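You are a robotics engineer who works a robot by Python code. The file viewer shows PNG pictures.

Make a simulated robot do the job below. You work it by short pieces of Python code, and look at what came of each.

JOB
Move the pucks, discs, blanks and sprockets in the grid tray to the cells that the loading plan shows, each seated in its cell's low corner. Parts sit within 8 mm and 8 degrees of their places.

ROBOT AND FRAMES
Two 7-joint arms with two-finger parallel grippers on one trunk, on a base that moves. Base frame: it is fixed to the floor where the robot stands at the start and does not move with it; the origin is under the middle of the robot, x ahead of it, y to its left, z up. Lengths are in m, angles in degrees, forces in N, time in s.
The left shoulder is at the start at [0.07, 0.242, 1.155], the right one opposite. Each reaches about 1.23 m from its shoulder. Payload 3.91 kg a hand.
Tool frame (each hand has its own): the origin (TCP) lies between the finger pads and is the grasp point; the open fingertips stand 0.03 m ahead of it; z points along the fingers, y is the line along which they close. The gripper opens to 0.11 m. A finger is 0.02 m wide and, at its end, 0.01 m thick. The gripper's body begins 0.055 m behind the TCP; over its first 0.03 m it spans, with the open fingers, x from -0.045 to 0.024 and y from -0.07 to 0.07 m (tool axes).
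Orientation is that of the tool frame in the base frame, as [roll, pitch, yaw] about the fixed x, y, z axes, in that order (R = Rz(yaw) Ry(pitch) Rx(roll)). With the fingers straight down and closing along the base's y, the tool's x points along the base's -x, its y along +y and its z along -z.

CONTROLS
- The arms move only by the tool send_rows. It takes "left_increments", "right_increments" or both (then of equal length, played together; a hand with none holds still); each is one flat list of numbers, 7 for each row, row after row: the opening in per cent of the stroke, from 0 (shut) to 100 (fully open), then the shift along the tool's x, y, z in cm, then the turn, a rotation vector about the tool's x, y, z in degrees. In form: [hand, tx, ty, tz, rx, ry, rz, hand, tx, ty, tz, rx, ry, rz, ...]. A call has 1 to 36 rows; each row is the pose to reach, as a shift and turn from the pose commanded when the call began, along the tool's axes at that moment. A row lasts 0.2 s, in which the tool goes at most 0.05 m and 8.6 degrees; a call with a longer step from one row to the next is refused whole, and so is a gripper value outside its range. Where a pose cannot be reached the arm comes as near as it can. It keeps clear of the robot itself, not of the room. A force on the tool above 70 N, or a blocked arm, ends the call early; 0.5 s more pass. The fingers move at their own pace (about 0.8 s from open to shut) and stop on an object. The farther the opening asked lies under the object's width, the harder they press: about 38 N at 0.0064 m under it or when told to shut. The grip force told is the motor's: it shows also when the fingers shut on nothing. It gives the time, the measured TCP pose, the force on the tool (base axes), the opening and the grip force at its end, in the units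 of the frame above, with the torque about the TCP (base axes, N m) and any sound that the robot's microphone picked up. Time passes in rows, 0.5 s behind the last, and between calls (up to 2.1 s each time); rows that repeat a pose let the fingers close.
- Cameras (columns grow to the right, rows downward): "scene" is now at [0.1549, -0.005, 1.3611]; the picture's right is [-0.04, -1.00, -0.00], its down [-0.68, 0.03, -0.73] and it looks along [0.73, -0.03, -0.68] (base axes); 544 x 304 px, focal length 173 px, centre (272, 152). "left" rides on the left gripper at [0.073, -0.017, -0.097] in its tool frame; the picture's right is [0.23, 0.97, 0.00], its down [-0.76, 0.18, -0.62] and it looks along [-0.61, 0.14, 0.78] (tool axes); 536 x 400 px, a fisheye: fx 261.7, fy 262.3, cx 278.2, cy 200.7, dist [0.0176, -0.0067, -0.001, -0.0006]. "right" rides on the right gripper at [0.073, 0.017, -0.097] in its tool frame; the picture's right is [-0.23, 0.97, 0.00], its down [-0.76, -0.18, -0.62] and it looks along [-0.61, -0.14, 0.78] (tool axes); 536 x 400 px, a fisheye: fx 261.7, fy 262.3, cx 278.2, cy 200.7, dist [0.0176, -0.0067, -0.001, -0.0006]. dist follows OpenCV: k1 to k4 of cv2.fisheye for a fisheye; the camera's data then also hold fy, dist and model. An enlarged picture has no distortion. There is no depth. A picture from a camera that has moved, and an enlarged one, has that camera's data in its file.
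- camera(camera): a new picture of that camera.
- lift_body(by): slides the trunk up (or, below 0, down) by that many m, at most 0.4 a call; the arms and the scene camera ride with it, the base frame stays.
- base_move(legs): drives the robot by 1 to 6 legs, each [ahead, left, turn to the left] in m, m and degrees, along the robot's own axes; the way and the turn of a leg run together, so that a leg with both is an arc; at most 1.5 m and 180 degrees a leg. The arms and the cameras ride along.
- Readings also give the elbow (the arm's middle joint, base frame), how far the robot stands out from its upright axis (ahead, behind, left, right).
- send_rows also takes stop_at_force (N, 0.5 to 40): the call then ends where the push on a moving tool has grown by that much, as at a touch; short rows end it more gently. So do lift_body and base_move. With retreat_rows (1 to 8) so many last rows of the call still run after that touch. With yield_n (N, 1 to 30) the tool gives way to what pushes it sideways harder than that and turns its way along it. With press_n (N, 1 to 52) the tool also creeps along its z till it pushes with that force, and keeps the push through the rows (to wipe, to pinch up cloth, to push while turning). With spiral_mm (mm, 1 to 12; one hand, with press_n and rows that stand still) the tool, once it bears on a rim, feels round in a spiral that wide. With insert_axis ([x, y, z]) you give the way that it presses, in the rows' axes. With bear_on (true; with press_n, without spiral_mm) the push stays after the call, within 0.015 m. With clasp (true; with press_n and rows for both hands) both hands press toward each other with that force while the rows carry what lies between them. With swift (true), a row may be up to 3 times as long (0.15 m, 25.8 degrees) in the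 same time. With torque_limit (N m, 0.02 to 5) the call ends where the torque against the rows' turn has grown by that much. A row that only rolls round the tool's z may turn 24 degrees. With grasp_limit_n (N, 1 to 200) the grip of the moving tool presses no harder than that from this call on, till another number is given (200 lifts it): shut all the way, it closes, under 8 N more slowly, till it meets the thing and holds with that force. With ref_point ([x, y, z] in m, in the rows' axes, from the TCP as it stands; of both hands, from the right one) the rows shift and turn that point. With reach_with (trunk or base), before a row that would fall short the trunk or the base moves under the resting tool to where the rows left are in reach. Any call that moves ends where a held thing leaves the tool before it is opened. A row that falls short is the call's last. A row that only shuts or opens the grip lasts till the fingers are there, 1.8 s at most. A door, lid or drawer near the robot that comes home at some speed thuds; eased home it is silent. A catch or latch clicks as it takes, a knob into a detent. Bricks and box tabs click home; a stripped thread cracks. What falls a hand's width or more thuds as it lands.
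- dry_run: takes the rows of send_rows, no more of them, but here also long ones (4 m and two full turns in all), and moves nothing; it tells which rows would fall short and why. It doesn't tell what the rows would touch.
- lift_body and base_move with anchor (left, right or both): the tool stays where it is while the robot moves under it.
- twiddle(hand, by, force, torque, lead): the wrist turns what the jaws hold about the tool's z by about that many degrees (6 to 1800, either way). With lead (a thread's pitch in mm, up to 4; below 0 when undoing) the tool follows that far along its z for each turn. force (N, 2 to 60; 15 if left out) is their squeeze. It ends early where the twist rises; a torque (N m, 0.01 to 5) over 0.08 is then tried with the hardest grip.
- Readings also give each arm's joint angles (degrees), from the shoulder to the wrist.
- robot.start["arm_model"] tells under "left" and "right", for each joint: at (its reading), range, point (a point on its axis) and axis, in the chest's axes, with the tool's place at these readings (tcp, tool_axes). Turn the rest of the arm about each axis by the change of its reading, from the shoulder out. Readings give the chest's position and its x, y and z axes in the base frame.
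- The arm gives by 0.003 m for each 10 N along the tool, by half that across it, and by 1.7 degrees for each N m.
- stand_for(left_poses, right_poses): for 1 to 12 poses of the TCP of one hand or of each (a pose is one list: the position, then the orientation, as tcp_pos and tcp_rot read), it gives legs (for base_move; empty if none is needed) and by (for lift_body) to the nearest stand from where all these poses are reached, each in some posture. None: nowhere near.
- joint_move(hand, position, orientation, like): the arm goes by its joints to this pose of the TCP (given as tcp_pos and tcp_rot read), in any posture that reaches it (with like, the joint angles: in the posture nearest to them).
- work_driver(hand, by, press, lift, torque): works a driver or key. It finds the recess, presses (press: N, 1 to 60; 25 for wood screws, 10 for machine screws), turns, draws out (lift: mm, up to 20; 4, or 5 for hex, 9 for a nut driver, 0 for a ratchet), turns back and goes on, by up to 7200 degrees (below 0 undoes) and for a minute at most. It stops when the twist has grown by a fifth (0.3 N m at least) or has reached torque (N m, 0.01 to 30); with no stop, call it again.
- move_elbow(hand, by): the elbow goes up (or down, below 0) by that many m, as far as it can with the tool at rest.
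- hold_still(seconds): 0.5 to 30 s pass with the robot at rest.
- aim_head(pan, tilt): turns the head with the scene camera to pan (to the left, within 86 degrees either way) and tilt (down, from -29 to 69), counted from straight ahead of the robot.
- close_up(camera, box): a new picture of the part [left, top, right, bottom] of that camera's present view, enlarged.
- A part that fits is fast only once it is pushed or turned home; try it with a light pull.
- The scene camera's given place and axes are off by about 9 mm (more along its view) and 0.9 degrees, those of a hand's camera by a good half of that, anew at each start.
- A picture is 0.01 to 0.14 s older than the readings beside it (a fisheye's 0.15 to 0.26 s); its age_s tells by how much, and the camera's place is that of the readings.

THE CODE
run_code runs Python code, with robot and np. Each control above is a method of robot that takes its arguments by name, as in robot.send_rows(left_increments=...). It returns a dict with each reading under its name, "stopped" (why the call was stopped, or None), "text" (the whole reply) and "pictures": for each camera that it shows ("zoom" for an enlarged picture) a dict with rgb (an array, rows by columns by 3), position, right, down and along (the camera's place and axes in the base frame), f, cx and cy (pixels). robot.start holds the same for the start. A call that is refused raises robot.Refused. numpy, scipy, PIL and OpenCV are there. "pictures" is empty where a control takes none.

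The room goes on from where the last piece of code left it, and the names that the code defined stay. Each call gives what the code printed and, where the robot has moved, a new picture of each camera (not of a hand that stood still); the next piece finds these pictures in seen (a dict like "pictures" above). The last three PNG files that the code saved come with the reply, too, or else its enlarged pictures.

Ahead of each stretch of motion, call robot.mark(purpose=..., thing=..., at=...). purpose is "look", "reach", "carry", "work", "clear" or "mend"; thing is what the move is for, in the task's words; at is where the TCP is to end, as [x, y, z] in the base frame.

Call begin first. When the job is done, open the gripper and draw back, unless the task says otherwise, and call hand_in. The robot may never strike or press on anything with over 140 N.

Request:
begin()

```text
The code runs in /workdir/runs/start0.
time_s: 0.0
left_tcp_pos: [0.8282, 0.2002, 1.182]
left_tcp_rot: [180.0, 0.0, -180.0]
left_wrist_force: [0.2, 0.0, -0.3]
left_ft_torque: [0.02, 0.01, 0.01]
left_opening: 0.1099
left_grip_force: 0.2
left_joint angles: [92.1, 38.3, -68.4, 91.5, -88.0, 112.5, -126.3]
left_elbow: [0.5149, 0.5485, 1.1871]
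right_tcp_pos: [0.623, -0.3364, 1.2141]
right_tcp_rot: [179.9, 0.0, 179.9]
right_wrist_force: [-0.1, 0.5, 0.4]
right_ft_torque: [-0.05, -0.01, 0.0]
right_opening: 0.1101
right_grip_force: 0.0
right_joint angles: [-21.2, 128.7, 34.3, 117.4, -55.1, 79.9, -136.9]
right_elbow: [0.224, -0.6548, 1.4729]
trunk travel left (down, up): [-0.6, 0.34]
robot x, y, heading: [0.0021, -0.0022, 0.3]
stands out: [0.893, 0.27, 0.646, 0.753]
chest position: [0.0096, -0.0019, 1.1547]
chest axes: [[1.0, 0.0, -0.0089], [0.0, 1.0, 0.001], [0.0089, -0.001, 1.0]]
head pan, tilt: [-2.3, 42.3]
at 0 s; pictures: scene, right, left
```

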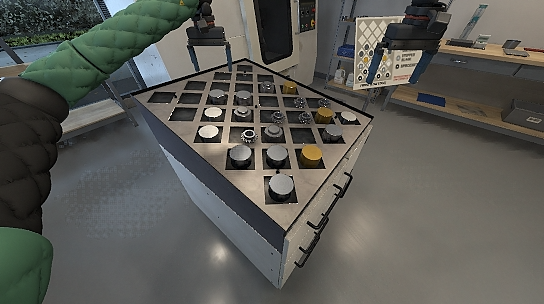

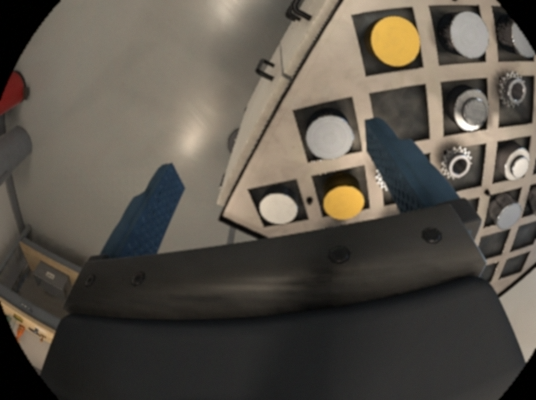

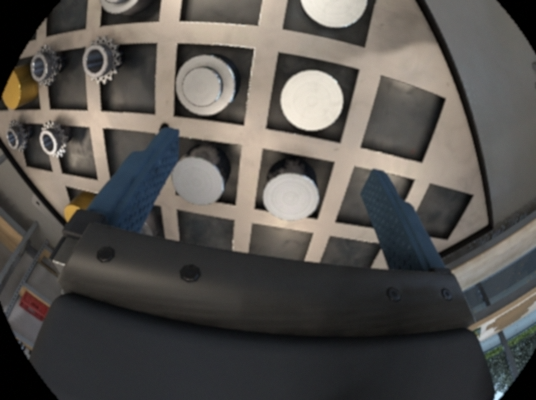

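```python
from PIL import Image
import cv2, json
print(robot.start.keys())
for k,v in robot.start['pictures'].items():
    print(k,{a:b for a,b in v.items() if a!='rgb'})
print(robot.start['arm_model'])
z=robot.close_up(camera='scene', box=[340,5,440,100])
print(z['text'])
z2=robot.close_up(camera='scene', box=[130,50,380,240])
```

```text
dict_keys(['stopped', 'text', 'time_s', 'left_tcp_pos', 'left_tcp_rot', 'left_wrist_force', 'left_ft_torque', 'left_opening', 'left_grip_force', 'left_joint angles', 'left_elbow', 'right_tcp_pos', 'right_tcp_rot', 'right_wrist_force', 'right_ft_torque', 'right_opening', 'right_grip_force', 'right_joint angles', 'right_elbow', 'trunk travel left (down, up)', 'robot x, y, heading', 'stands out', 'chest position', 'chest axes', 'head pan, tilt', 'pictures', 'arm_model'])
scene {'position': array([ 0.1549, -0.005 ,  1.3611]), 'right': array([-3.980e-02, -9.992e-01, -6.000e-04]), 'down': array([-0.6789,  0.0275, -0.7337]), 'along': array([ 0.7331, -0.0288, -0.6795]), 'f': 173.1, 'cx': 272.0, 'cy': 152.0, 'age_s': 0.022}
right {'position': array([ 0.5494, -0.3211,  1.3105]), 'right': array([0.2272, 0.9738, 0.0026]), 'down': array([ 0.7619, -0.1794,  0.6223]), 'along': array([ 0.6065, -0.1394, -0.7828]), 'f': 261.7, 'cx': 278.2, 'cy': 200.7, 'fy': 262.3, 'dist': array([ 0.0176, -0.0067, -0.001 , -0.0006]), 'model': 'fisheye', 'age_s': 0.196}
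left {'position': array([0.7534, 0.1832, 1.2786]), 'right': array([-0.2275,  0.9737,  0.0026]), 'down': array([0.7629, 0.1766, 0.6219]), 'along': array([ 0.6052,  0.1435, -0.7831]), 'f': 261.7, 'cx': 278.2, 'cy': 200.7, 'fy': 262.3, 'dist': array([ 0.0176, -0.0067, -0.001 , -0.0006]), 'model': 'fisheye', 'age_s': 0.169}
{'left': {'at': [92.08, 38.35, -68.43, 91.46, -88.03, 112.55, -126.25], 'range': [[-66.0, 170.0], [-23.0, 147.0], [-147.0, 147.0], [2.0, 144.0], [-164.0, 164.0], [-115.0, 115.0], [-172.0, 172.0]], 'point': [[0.0597, 0.157, 0.0011], [0.0597, 0.2436, 0.001], [0.1868, 0.3443, 0.0067], [0.5041, 0.5521, 0.0346], [0.6199, 0.4555, 0.099], [0.8031, 0.2027, 0.2325], [0.804, 0.2027, 0.1775]], 'axis': [[0.0, -1.0, 0.001], [-0.0453, 0.001, 0.999], [-0.7835, -0.6204, -0.0349], [0.27, -0.2892, -0.9184], [-0.5395, 0.7446, -0.3931], [0.8063, 0.5914, 0.0135], [-0.0171, 0.0005, 0.9999]], 'slides': [False, False, False, False, False, False, False], 'tcp': [0.8063, 0.2026, 0.0425], 'tool_axes': [[-0.9999, 0.0, -0.0171], [0.0, 1.0, -0.0005], [0.0171, -0.0005, -0.9999]]}, 'right': {'at': [-21.23, 128.68, 34.33, 117.4, -55.11, 79.91, -136.91], 'range': [[-66.0, 170.0], [-23.0, 147.0], [-147.0, 147.0], [2.0, 144.0], [-164.0, 164.0], [-115.0, 115.0], [-172.0, 172.0]], 'point': [[0.0597, -0.1548, 0.0014], [0.0597, -0.2414, 0.0015], [0.0955, -0.368, 0.0965], [0.2136, -0.6502, 0.3225], [0.3522, -0.5625, 0.3177], [0.5973, -0.3344, 0.2623], [0.5983, -0.3345, 0.2073]], 'axis': [[0.0, -1.0, 0.001], [-0.9354, 0.0003, 0.3537], [0.221, -0.7801, 0.5853], [-0.2995, 0.5168, 0.802], [0.7223, 0.6721, -0.1633], [-0.6827, 0.7306, -0.0126], [0.0174, -0.001, -0.9998]], 'slides': [False, False, False, False, False, False, False], 'tcp': [0.6006, -0.3346, 0.0723], 'tool_axes': [[-0.9998, 0.0006, -0.0174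], [0.0006, 1.0, -0.0009], [0.0174, -0.001, -0.9998]]}}
3.20 times; it has an f, cx and cy of its own
at 0 s; pictures: 002_zoom.png, 003_zoom.png
```

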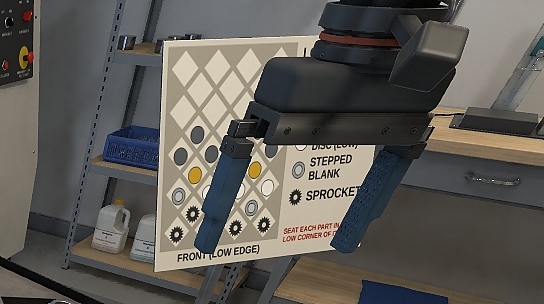

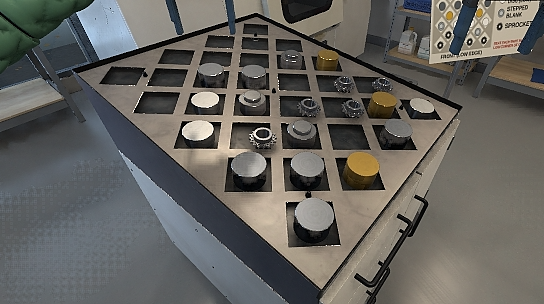

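```python
def save(img,name,scale=1):
    im=Image.fromarray(img)
    if scale!=1: im=im.resize((int(im.width*scale),int(im.height*scale)),Image.LANCZOS)
    im.save(name)
def zoom(cam,box):
    return robot.close_up(camera=cam, box=box)['pictures']['zoom']
a=zoom('scene',[130,50,270,130]); b=zoom('scene',[240,55,380,135]); c=zoom('scene',[200,120,345,215])
for p in (a,b,c): print({k:v for k,v in p.items() if k!='rgb'},p['rgb'].shape)
save(a['rgb'],'a.png',2);save(b['rgb'],'b.png',2);save(c['rgb'],'c.png',2)
```

```text
{'position': array([ 0.1549, -0.005 ,  1.3611]), 'right': array([-3.980e-02, -9.992e-01, -6.000e-04]), 'down': array([-0.6789,  0.0275, -0.7337]), 'along': array([ 0.7331, -0.0288, -0.6795]), 'f': 657.9, 'cx': 545.6, 'cy': 387.6, 'age_s': 0.022} (304, 544, 3)
{'position': array([ 0.1549, -0.005 ,  1.3611]), 'right': array([-3.980e-02, -9.992e-01, -6.000e-04]), 'down': array([-0.6789,  0.0275, -0.7337]), 'along': array([ 0.7331, -0.0288, -0.6795]), 'f': 657.9, 'cx': 127.6, 'cy': 368.6, 'age_s': 0.022} (304, 544, 3)
{'position': array([ 0.1549, -0.005 ,  1.3611]), 'right': array([-3.980e-02, -9.992e-01, -6.000e-04]), 'down': array([-0.6789,  0.0275, -0.7337]), 'along': array([ 0.7331, -0.0288, -0.6795]), 'f': 554.0, 'cx': 270.4, 'cy': 102.4, 'age_s': 0.022} (304, 544, 3)
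at 0 s; pictures: a.png, b.png, c.png
```

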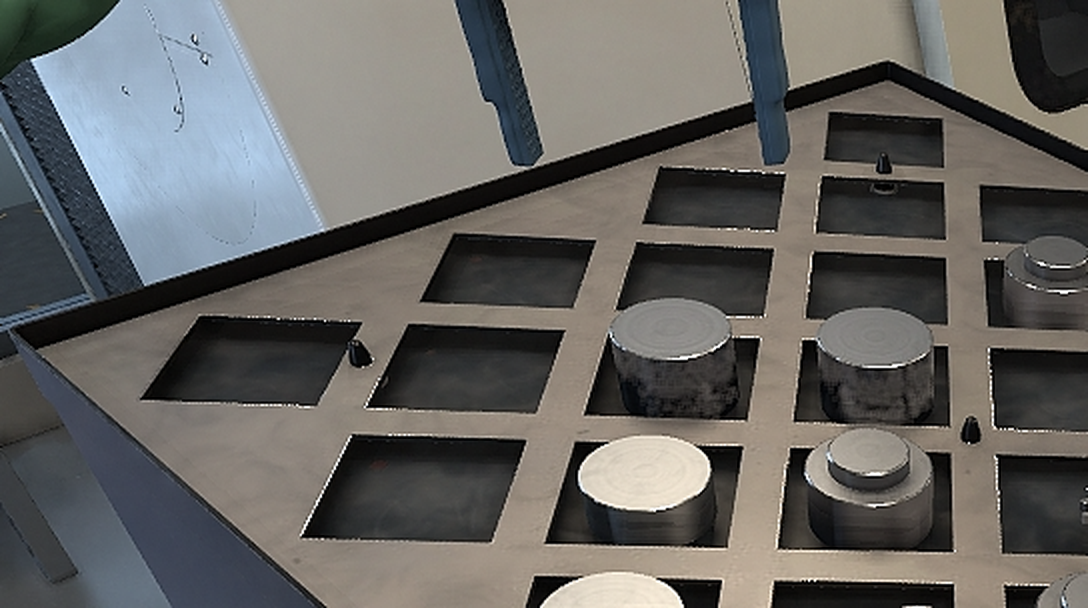

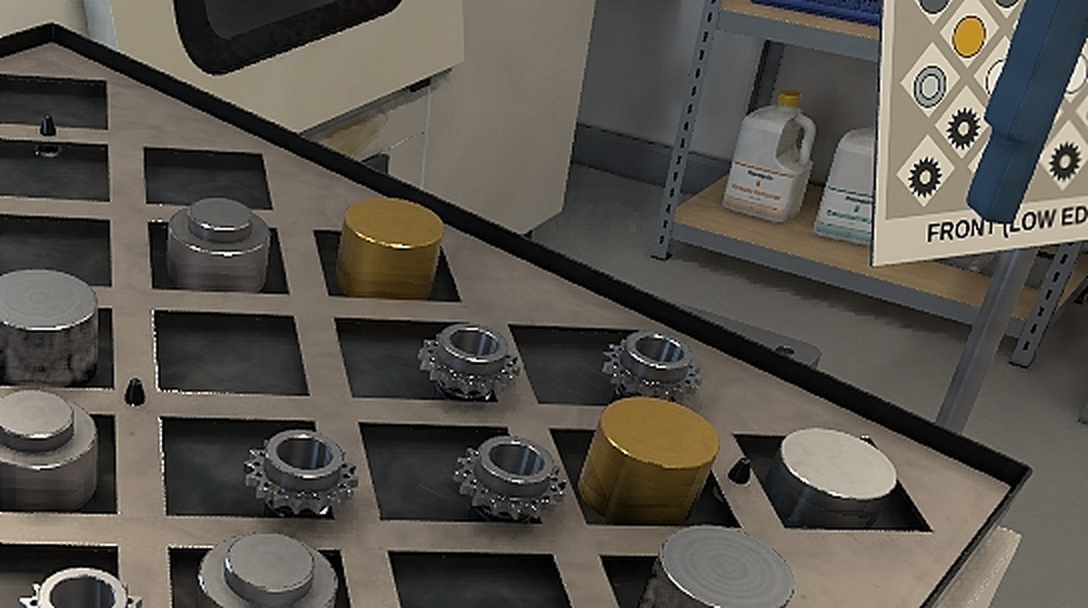

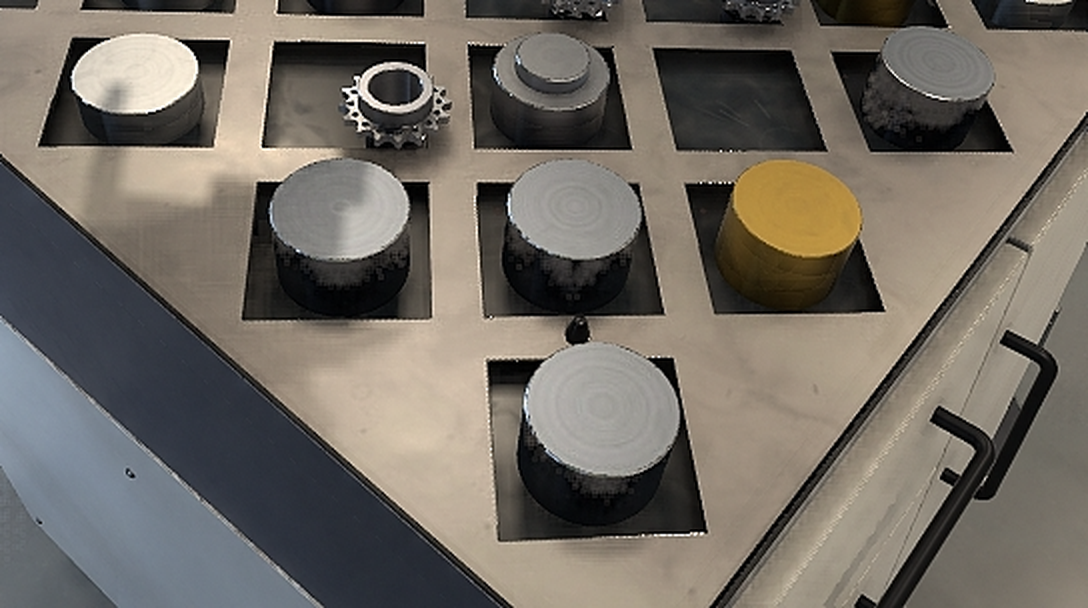

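```python
S0={'a':a,'b':b,'c':c}
L0=zoom('left',[140,0,470,250]); R0=zoom('right',[220,0,536,240])
for p in (L0,R0): print({k:v for k,v in p.items() if k!='rgb'},p['rgb'].shape)
save(L0['rgb'],'a.png',2);save(R0['rgb'],'b.png',2)
pl=zoom('scene',[350,10,430,95]); save(pl['rgb'],'c.png',2)
```

```text
{'position': array([0.7534, 0.1832, 1.2786]), 'right': array([-0.2275,  0.9737,  0.0026]), 'down': array([0.7629, 0.1766, 0.6219]), 'along': array([ 0.6052,  0.1435, -0.7831]), 'f': 274.3, 'cx': 204.9, 'cy': 408.8, 'age_s': 0.169} (536, 536, 3)
{'position': array([ 0.5494, -0.3211,  1.3105]), 'right': array([0.2272, 0.9738, 0.0026]), 'down': array([ 0.7619, -0.1794,  0.6223]), 'along': array([ 0.6065, -0.1394, -0.7828]), 'f': 220.9, 'cx': 62.1, 'cy': 473.5, 'age_s': 0.196} (536, 536, 3)
at 0 s; pictures: a.png, b.png, c.png
```

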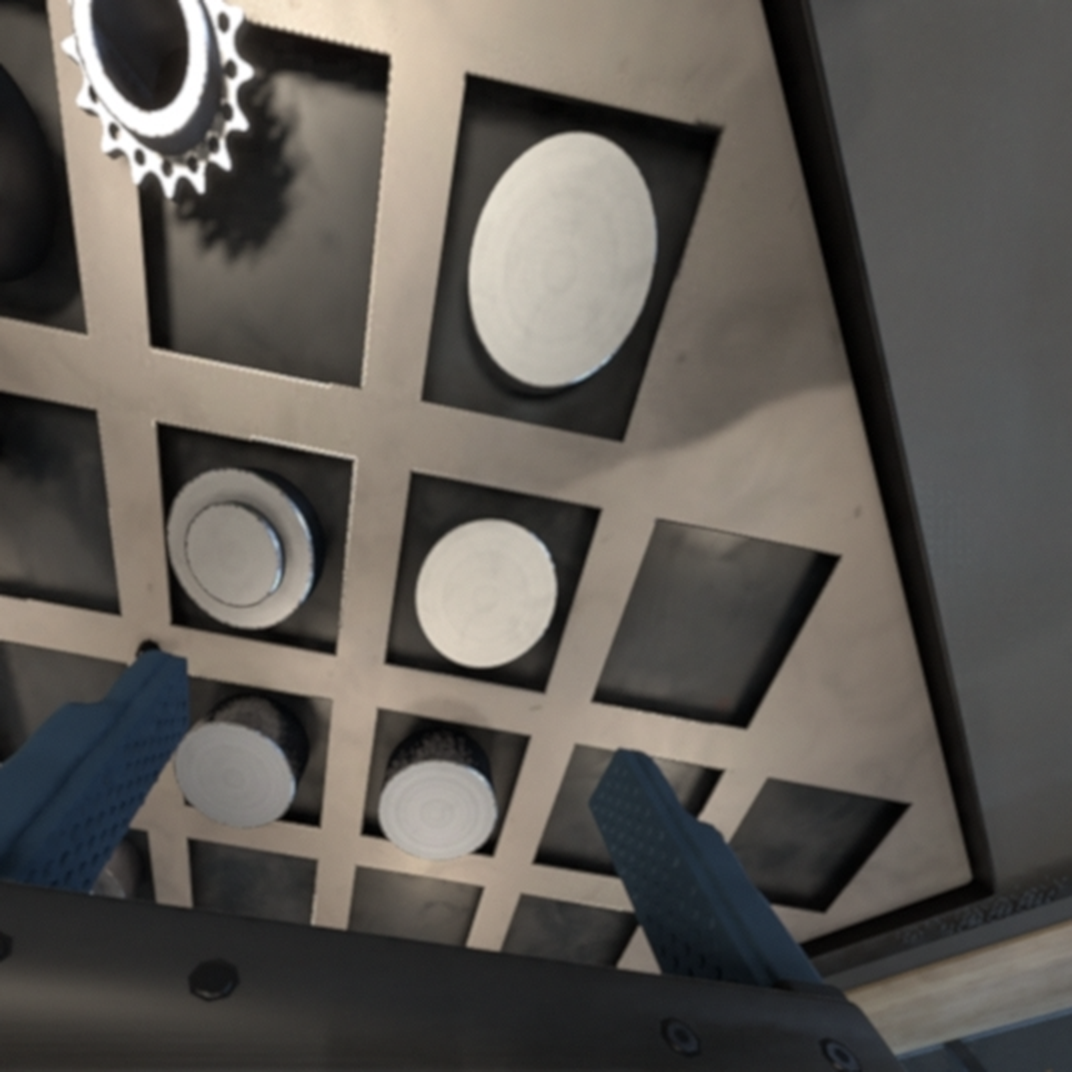

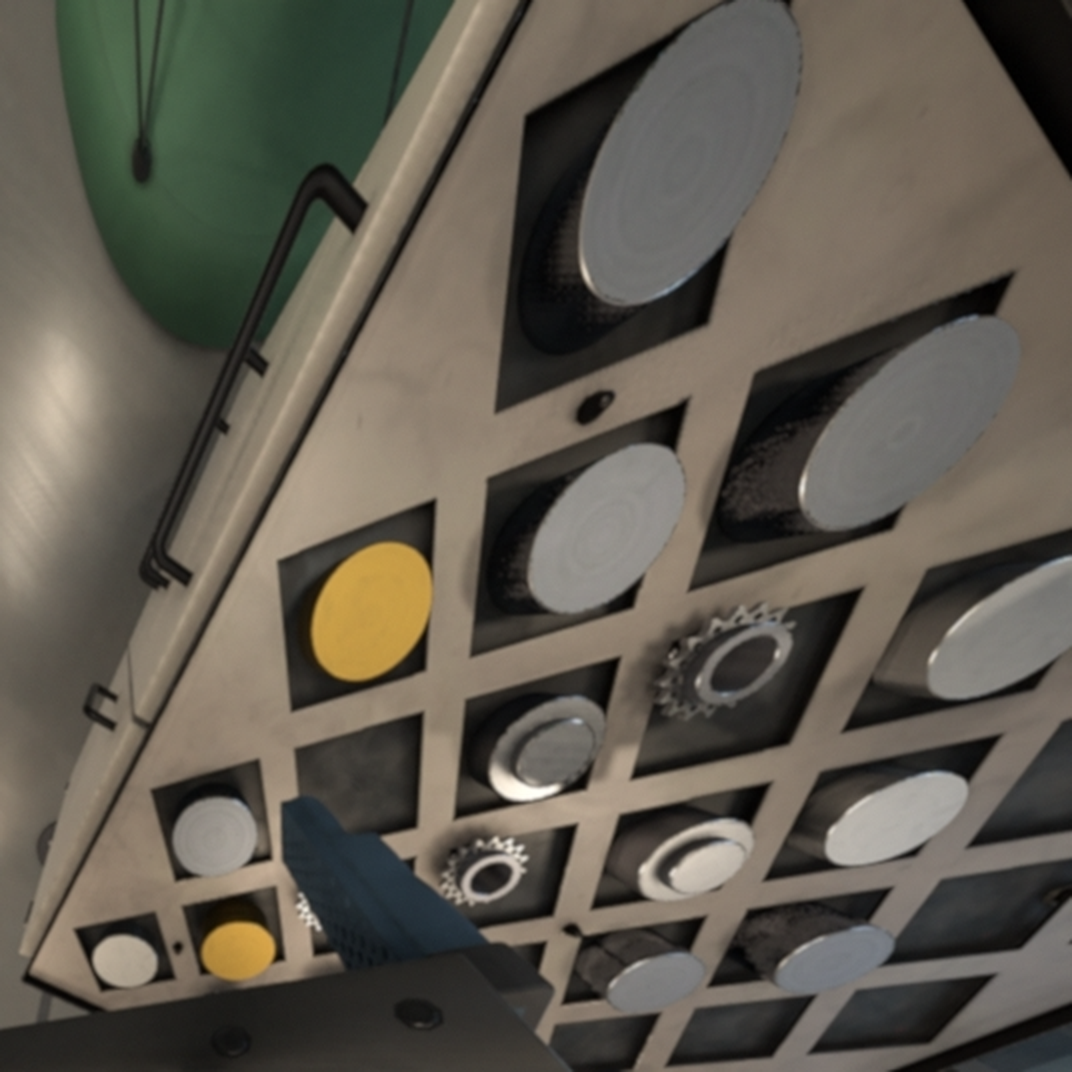

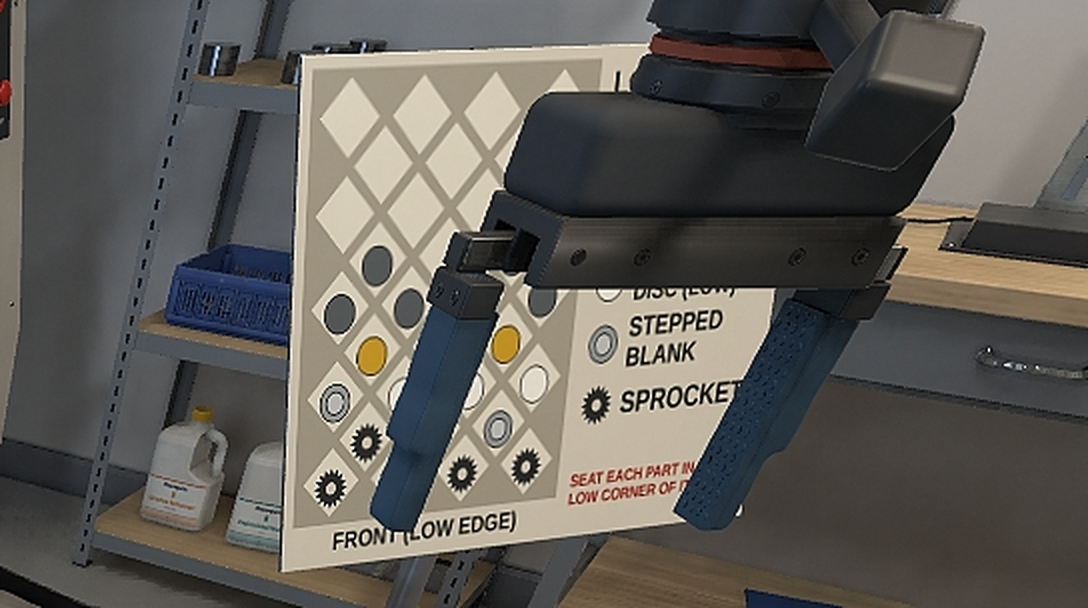

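```python
from scipy.spatial.transform import Rotation as Rot
from scipy.optimize import least_squares
np.set_printoptions(precision=4,suppress=True,linewidth=160)
def camR(p):
    M=np.array([p['right'],p['down'],p['along']],float).T
    U,_,Vt=np.linalg.svd(M); return U@Vt
def proj(p,X,corr=None):
    X=np.atleast_2d(X); R=camR(p); C=np.array(p['position'],float)
    if corr is not None:
        C=C+R@corr[:3]; R=R@Rot.from_rotvec(corr[3:6]).as_matrix()
    Y=(X-C)@R
    if p.get('model')=='fisheye':
        r=np.hypot(Y[:,0],Y[:,1]); th=np.arctan2(r,Y[:,2]); k=p['dist']
        td=th*(1+k[0]*th**2+k[1]*th**4+k[2]*th**6+k[3]*th**8); s=td/np.maximum(r,1e-9)
        return np.c_[p['f']*Y[:,0]*s+p['cx'],p['fy']*Y[:,1]*s+p['cy']]
    return np.c_[p['f']*Y[:,0]/Y[:,2]+p['cx'],p['f']*Y[:,1]/Y[:,2]+p['cy']]
CS={'NL':(-1,-1),'NR':(-1,1),'FL':(1,-1),'FR':(1,1)}
obs=[]
def add(p,cam,d):
    for (r,c),cs in d.items():
        for k,uv in cs.items(): obs.append((p,cam,r,c,CS[k],np.array(uv)/2))
add(S0['a'],0,{(4,-4):dict(FL=(201,316),FR=(362,322),NL=(141,399),NR=(316,406)),(4,-3):dict(FL=(408,323),FR=(566,330),NL=(367,408),NR=(535,414)),(3,-3):dict(FL=(352,434),FR=(526,440),NL=(301,538),NR=(493,542)),(5,-3):dict(FL=(455,233),FR=(596,240),NL=(421,301),NR=(573,308)),(6,-2):dict(FL=(660,167),FR=(786,173),NL=(643,224),NR=(779,231)),(7,-1):dict(FL=(829,112),FR=(942,118),NL=(824,161),NR=(944,167)),(6,-1):dict(FL=(821,176),FR=(944,182),NL=(815,233),NR=(946,239)),(3,-2):dict(NL=(545,543),NR=(727,547),FR=(743,446)),(3,-1):dict(NL=(779,549),NR=(954,551),FR=(952,453),FL=(789,447))})
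add(S0['b'],0,{(3,3):dict(FL=(733,434),NR=(933,532)),(4,0):dict(FL=(154,310),FR=(293,316),NL=(157,391),NR=(308,397)),(3,0):dict(FL=(161,417),NL=(165,513)),(3,1):dict(FL=(359,421),NL=(381,519)),(5,1):dict(FL=(314,229),NL=(329,296),NR=(462,302)),(6,0):dict(FL=(144,147),FR=(262,154))})
add(S0['c'],0,{(0,0):dict(FL=(486,360),FR=(675,357),NL=(498,541),NR=(708,534)),(1,-1):dict(FL=(257,182),FR=(431,182),NL=(243,320),NR=(432,319)),(1,0):dict(FL=(476,183),NL=(484,317),NR=(664,315)),(1,1):dict(FL=(685,183),NL=(715,313),NR=(885,311)),(2,1):dict(FL=(653,47),FR=(793,50),NL=(674,150),NR=(828,151)),(2,2):dict(FL=(831,51),NR=(1014,152)),(2,-2):dict(FL=(72,37),FR=(231,39),NL=(38,146),NR=(215,147))})
add(L0,1,{(2,-2):dict(NR=(467,72),NL=(724,128),FR=(422,400),FL=(624,441)),(2,-1):dict(NL=(391,53),FL=(362,387),FR=(150,348)),(3,-1):dict(NR=(156,421),NL=(356,459),FR=(171,624),FL=(336,654)),(3,-2):dict(NR=(412,471),NL=(601,508),FR=(385,663),FL=(545,692)),(3,-3):dict(NR=(657,519),NL=(842,556),FR=(592,701),FL=(747,728)),(4,-4):dict(NR=(769,777),NL=(911,803),FL=(825,913))})
add(R0,2,{(0,0):dict(NR=(526,116),FR=(496,413),FL=(708,324)),(1,1):dict(NR=(277,561),NL=(437,499),FR=(290,711),FL=(424,671)),(1,0):dict(NR=(487,479),NL=(690,396),FR=(470,658)),(1,-1):dict(NR=(754,373),NL=(1017,270),FR=(690,591)),(2,1):dict(NR=(295,748),NL=(423,713),FL=(417,827)),(2,2):dict(NR=(151,790),NL=(260,759),FR=(175,881),FL=(271,859)),(3,3):dict(NR=(76,929),NL=(158,912)),(2,-1):dict(NL=(864,587),FR=(633,778),FL=(789,743))})
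# tray frame: X along r, Y along -c, Z normal; origin at centre of cell (0,0), plate top
def tp(x,r,c,s):
    R=Rot.from_rotvec(x[3:6]).as_matrix()
    return x[:3]+R@np.array([r*x[6]+s[0]*x[7],-(c*x[6]+s[1]*x[7]),0])
def res(x):
    out=[]
    for p,cam,r,c,s,uv in obs:
        out+=list((proj(p,tp(x,r,c,s),x[8+6*cam:14+6*cam])[0]-uv)/0.7)
    for cam,(sp,sr) in enumerate([(0.006,0.009),(0.003,0.005),(0.003,0.005)]):
        out+=list(x[8+6*cam:11+6*cam]/sp)+list(x[11+6*cam:14+6*cam]/sr)
    return np.array(out)
x0=np.r_[0.45,-0.03,0.9,0,0,0,0.11,0.04,np.zeros(18)]
f=least_squares(res,x0); x=f.x
print(x[:8]); print(x[8:].reshape(3,6)); Rt=Rot.from_rotvec(x[3:6]).as_matrix(); print(Rt, np.degrees(np.arccos(Rt[2,2])))
rr=res(x)[:-18].reshape(-1,2)*0.7; print(np.sqrt((rr**2).mean()),np.abs(rr).max())
print(np.sqrt(np.diag(np.linalg.inv(f.jac.T@f.jac)))[:8])
for rc in [(0,0),(3,3),(4,-4),(7,-1),(5,1),(2,-2)]: print(rc,tp(x,*rc,(0,0)))
```

```text
[ 0.4686 -0.0363  0.9025  0.0883 -0.0805  0.0697  0.1291  0.0501]
[[-0.0011 -0.0028 -0.0142 -0.011  -0.0138 -0.0161]
 [-0.0021 -0.0029  0.0019 -0.0072  0.0044  0.0029]
 [ 0.0025  0.0019  0.0011 -0.0032 -0.0075  0.0042]]
[[ 0.9943 -0.073  -0.0772]
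 [ 0.0659  0.9937 -0.0908]
 [ 0.0833  0.0852  0.9929]] 6.845311864446188
0.4842570405452284 1.8141123637652183
[0.0025 0.0024 0.0034 0.0034 0.0036 0.0031 0.0009 0.0003]
(0, 0) [ 0.4686 -0.0363  0.9025]
(3, 3) [ 0.8819 -0.3955  0.9017]
(4, -4) [0.9443 0.5107 0.9895]
(7, -1) [1.3575 0.1515 0.9888]
(5, 1) [ 1.1197 -0.122   0.9453]
(2, -2) [0.7065 0.2372 0.946 ]
at 0 s; pictures: none, as the robot has not moved
```

```python
T0=x[:3].copy(); TR=Rt.copy(); P=x[6]; H=x[7]; corr0={'scene':x[8:14].copy(),'left':x[14:20].copy(),'right':x[20:26].copy()}
def t2b(q): return T0+np.atleast_2d(q)@TR.T
def b2t(q): return (np.atleast_2d(q)-T0)@TR
def cellc(r,c): return np.array([r*P,-c*P,0.])
sc=robot.start['pictures']['scene']
def zoom_at(cam,base,X,w,corr=None):
    u=proj(base,X,corr)[0]; hh=w*base['rgb'].shape[0]/base['rgb'].shape[1] if cam=='scene' else w
    W,Hh=base['rgb'].shape[1],base['rgb'].shape[0]
    box=[max(0,u[0]-w/2),max(0,u[1]-hh/2),min(W,u[0]+w/2),min(Hh,u[1]+hh/2)]
    return zoom(cam,[int(round(b)) for b in box])
z1=zoom_at('scene',sc,t2b(cellc(1.6,-0.5)),80,corr0['scene'])
z2=zoom_at('scene',sc,t2b(cellc(3.3,1.5)),80,corr0['scene'])
save(z1['rgb'],'a.png',2);save(z2['rgb'],'b.png',2)
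z3=zoom('right',[130,0,400,130]); save(z3['rgb'],'c.png',1.5)
print({k:v for k,v in z3.items() if k!='rgb'})
```

```text
{'position': array([ 0.5494, -0.3211,  1.3105]), 'right': array([0.2272, 0.9738, 0.0026]), 'down': array([ 0.7619, -0.1794,  0.6223]), 'along': array([ 0.6065, -0.1394, -0.7828]), 'f': 367.5, 'cx': 301.2, 'cy': 522.0, 'age_s': 0.196}
at 0 s; pictures: a.png, b.png, c.png
```

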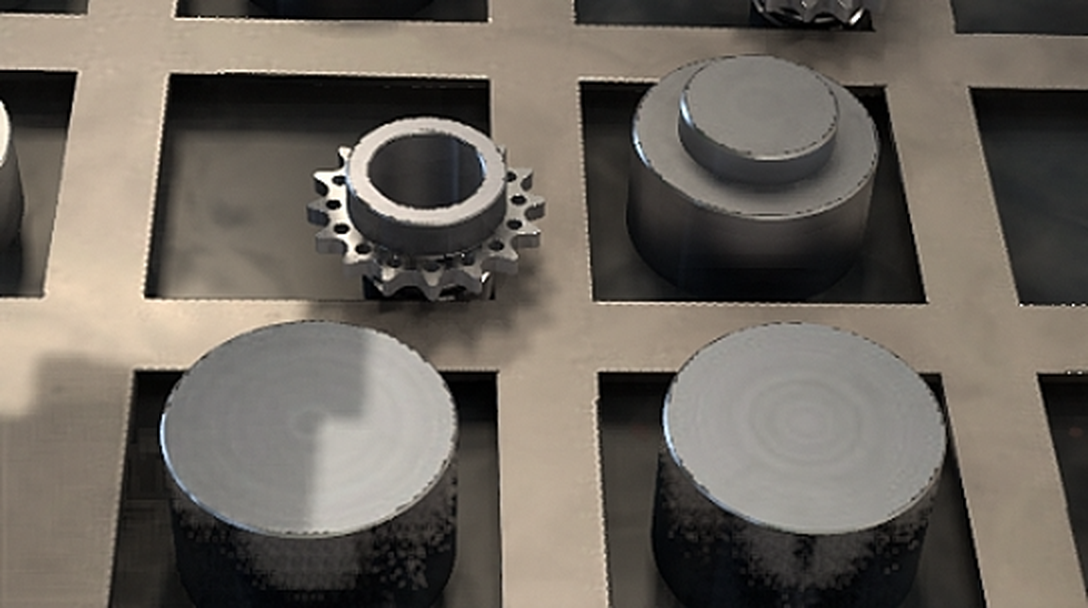

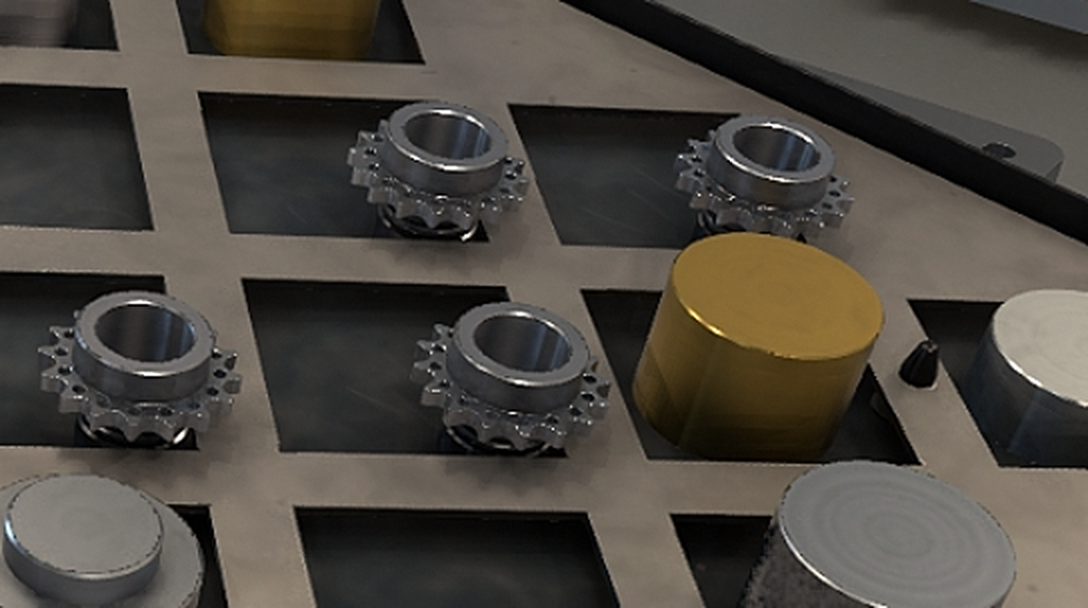

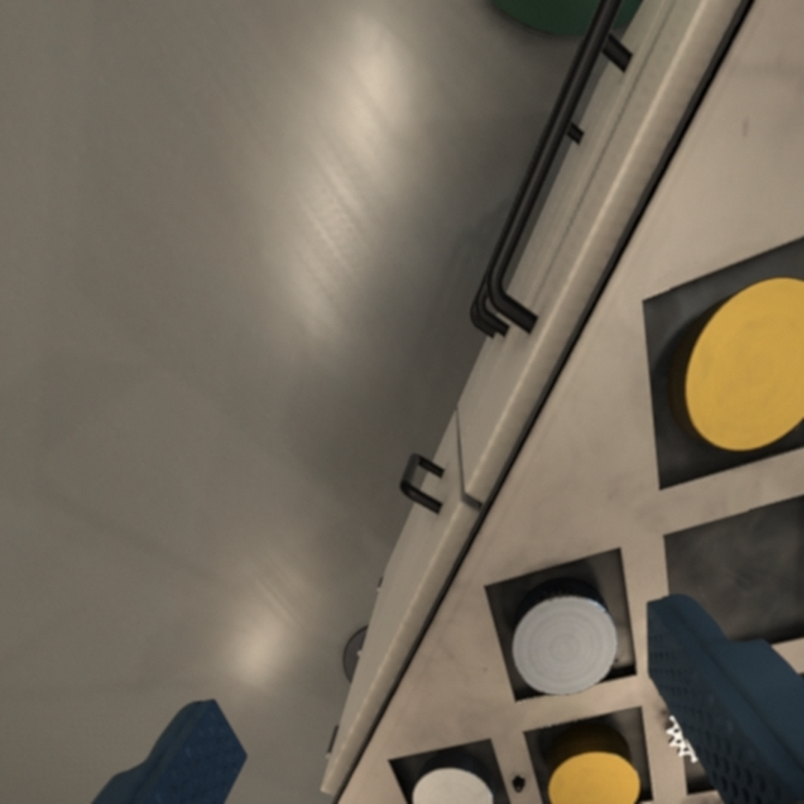

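```python
from scipy.ndimage import map_coordinates, gaussian_filter
def ray(p,uv,corr=None):
    uv=np.atleast_2d(np.array(uv,float)); R=camR(p); C=np.array(p['position'],float)
    if corr is not None:
        C=C+R@corr[:3]; R=R@Rot.from_rotvec(corr[3:6]).as_matrix()
    if p.get('model')=='fisheye':
        xd=(uv[:,0]-p['cx'])/p['f']; yd=(uv[:,1]-p['cy'])/p['fy']; td=np.hypot(xd,yd); th=td.copy(); k=p['dist']
        for _ in range(10): th=td/(1+k[0]*th**2+k[1]*th**4+k[2]*th**6+k[3]*th**8)
        s=np.sin(th)/np.maximum(td,1e-9); d=np.c_[xd*s,yd*s,np.cos(th)]
    else:
        d=np.c_[(uv[:,0]-p['cx'])/p['f'],(uv[:,1]-p['cy'])/p['f'],np.ones(len(uv))]
    d=d@R.T; return C,d/np.linalg.norm(d,axis=1)[:,None]
def onplane(p,uv,h,corr=None):
    C,d=ray(p,uv,corr); Ct=b2t(C)[0]; dt=d@TR; return Ct+dt*((h-Ct[2])/dt[:,2])[:,None]
def fitcirc(views,q0):
    def r(q):
        o=[]
        for p,cr,pts in views:
            X=onplane(p,pts,q[2],cr); o+=list(np.hypot(X[:,0]-q[0],X[:,1]-q[1])-q[3])
        return np.array(o)*1000
    f=least_squares(r,q0); return f.x,np.abs(f.fun).max()
cs,cl,cr_=corr0['scene'],corr0['left'],corr0['right']
h2=lambda l: np.array(l)/2
def rep(name,rc,views):
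    c=cellc(*rc); q,e=fitcirc(views,np.r_[c[:2],0.04,0.035]); print(name,rc,'off',(q[:2]-c[:2])*1000,'h %.1f dia %.1f err %.1f'%(q[2]*1000,q[3]*2000,e))
rep('G',(1,0),[(z1,cs,h2([(663,415),(945,435),(798,322),(810,535)])),(R0,cr_,h2([(527,560),(686,490),(645,444),(570,613)]))])
rep('G',(1,-1),[(z1,cs,h2([(161,436),(459,425),(313,320),(303,535)])),(R0,cr_,h2([(799,490),(1020,355),(978,316),(845,531)]))])
rep('G',(0,0),[(S0['c'],cs,h2([(524,403),(680,415),(600,342),(605,477)])),(R0,cr_,h2([(580,235),(801,55),(632,306)]))])
rep('Y',(1,1),[(S0['c'],cs,h2([(733,203),(862,215),(793,160),(803,259)])),(R0,cr_,h2([(311,627),(431,593),(387,542),(357,681)]))])
rep('G',(2,2),[(S0['c'],cs,h2([(878,58),(995,72),(930,27),(943,101)])),(R0,cr_,h2([(173,836),(256,835),(217,796),(213,875)]))])
rep('W',(2,-2),[(S0['c'],cs,h2([(71,78),(200,70),(138,34),(133,114)])),(L0,cl,h2([(469,283),(657,238),(580,131),(545,388)]))])
rep('W',(3,-2),[(S0['a'],cs,h2([(578,479),(712,472),(648,435),(642,514)])),(L0,cl,h2([(416,596),(557,590),(492,519),(483,667)]))])
rep('W',(3,3),[(S0['b'],cs,h2([(780,457),(897,472),(832,429),(848,501)])),(R0,cr_,h2([(92,958),(157,962),(122,934),(126,987)]))])
rep('G',(4,-2),[(S0['a'],cs,h2([(610,331),(733,327),(674,298),(668,360)])),(L0,cl,h2([(379,808),(498,810),(440,760),(438,858)]))])
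rep('G',(4,-1),[(S0['a'],cs,h2([(818,336),(934,339),(875,308),(877,368)])),(L0,cl,h2([(175,766),(296,782),(228,721),(243,827)]))])
rep('St top',(2,0),[(z1,cs,h2([(680,105),(838,108),(757,55),(760,158)])),(R0,cr_,h2([(515,765),(592,740),(567,719),(540,787)]))])
rep('St sh',(2,0),[(z1,cs,h2([(633,132),(878,140),(760,215),(690,199)])),(R0,cr_,h2([(488,765),(606,725),(570,696),(525,801)]))])
rep('St top',(3,-1),[(S0['a'],cs,h2([(828,452),(909,452),(868,429),(869,476)])),(L0,cl,h2([(185,548),(281,560),(227,502),(237,606)]))])
rep('St sh',(3,-1),[(S0['a'],cs,h2([(806,472),(932,474),(869,510)])),(L0,cl,h2([(168,540),(316,560),(235,468),(248,629)]))])
rep('Sp top',(2,-1),[(z1,cs,h2([(348,168),(505,168),(426,117),(426,224)])),(R0,cr_,h2([(696,685),(792,645),(765,622),(722,708)]))])
rep('Sp top',(3,0),[(z2,cs,h2([(76,330),(210,335),(140,292),(146,374)])),(R0,cr_,h2([(461,884),(521,868),(497,853),(484,900)]))])
rep('Y',(3,2),[(z2,cs,h2([(673,285),(882,310),(760,233),(795,361)])),(R0,cr_,h2([(201,950),(275,950),(238,922),(238,980)]))])
# cabinet corner, base
print(t2b(onplane(sc,[(285,233),(131,96),(372,118),(245,59)],0.0,cs)))
C,d=ray(z3,np.array([(560,35),(495,5),(530,28)])/1.5,cr_)
for zz in (0.05,0.15,0.3): print(C+d*((zz-C[2])/d[:,2])[:,None])
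C,d=ray(R0,h2([(58,20),(90,190),(150,310),(220,348)]),cr_)
for zz in (0.05,0.15,0.3): print(C+d*((zz-C[2])/d[:,2])[:,None])
```

```text
G (1, 0) off [-0.794  -0.9144] h 33.9 dia 75.6 err 1.0
G (1, -1) off [-0.4243 -1.2552] h 34.3 dia 75.4 err 0.7
G (0, 0) off [-0.0655 -0.482 ] h 34.1 dia 75.0 err 0.3
Y (1, 1) off [-0.4773 -0.9807] h 33.6 dia 75.6 err 0.9
G (2, 2) off [-0.686  -0.8659] h 33.1 dia 76.3 err 2.5
W (2, -2) off [0.4368 0.0359] h 14.0 dia 75.4 err 0.5
W (3, -2) off [0.6539 0.0651] h 13.1 dia 76.2 err 1.1
W (3, 3) off [ 2.1667 -2.1302] h 12.0 dia 78.5 err 1.7
G (4, -2) off [-1.7146 -1.7534] h 34.5 dia 75.3 err 0.8
G (4, -1) off [-0.9548 -1.8683] h 33.7 dia 75.5 err 0.8
St top (2, 0) off [-0.1796 -1.4406] h 32.7 dia 48.2 err 1.0
St sh (2, 0) off [-0.0298 -1.1282] h 22.6 dia 75.7 err 0.9
St top (3, -1) off [-0.5708 -1.0395] h 33.4 dia 47.6 err 0.6
St sh (3, -1) off [ 0.3044 -0.9432] h 19.6 dia 76.1 err 1.1
Sp top (2, -1) off [-29.3126 -30.2366] h 32.3 dia 46.7 err 1.8
Sp top (3, 0) off [-30.1071 -30.2214] h 32.1 dia 45.9 err 1.0
Y (3, 2) off [ 2.3501 -1.862 ] h 32.3 dia 76.7 err 1.1
[[ 0.3353 -0.0432  0.8915]
 [ 0.935   0.6477  1.0013]
 [ 0.8999 -0.5305  0.8908]
 [ 1.5141  0.1645  1.0021]]
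[[ 0.2606 -0.0931  0.05  ]
 [ 0.2142 -0.1771  0.05  ]
 [ 0.2447 -0.1332  0.05  ]]
[[ 0.2837 -0.1111  0.15  ]
 [ 0.241  -0.1884  0.15  ]
 [ 0.2691 -0.1479  0.15  ]]
[[ 0.3184 -0.1379  0.3   ]
 [ 0.2812 -0.2053  0.3   ]
 [ 0.3056 -0.1701  0.3   ]]
[[-0.0631 -0.2641  0.05  ]
 [ 0.0675 -0.257   0.05  ]
 [ 0.1971 -0.1891  0.05  ]
 [ 0.2648 -0.0777  0.05  ]]
[[-0.0143 -0.2685  0.15  ]
 [ 0.106  -0.262   0.15  ]
 [ 0.2253 -0.1994  0.15  ]
 [ 0.2876 -0.0969  0.15  ]]
[[ 0.0589 -0.2751  0.3   ]
 [ 0.1636 -0.2693  0.3   ]
 [ 0.2675 -0.2149  0.3   ]
 [ 0.3218 -0.1256  0.3   ]]
at 0 s; pictures: none, as the robot has not moved
```

```python
def gam(img,g=0.45): return (255*(img/255.)**g).astype(np.uint8)
z4=zoom_at('scene',sc,t2b(cellc(0,0)+[0,0,0.01]),90,cs)
save(gam(z4['rgb']),'a.png',2)
lp=robot.start['pictures']['left']; rp=robot.start['pictures']['right']
z5=zoom_at('left',lp,t2b(cellc(3,-1.5)),200,cl); save(gam(z5['rgb']),'b.png',2)
z6=zoom_at('right',rp,t2b(cellc(2,1.5)),170,cr_); save(gam(z6['rgb']),'c.png',2)
```

```text
at 0 s; pictures: a.png, b.png, c.png
```

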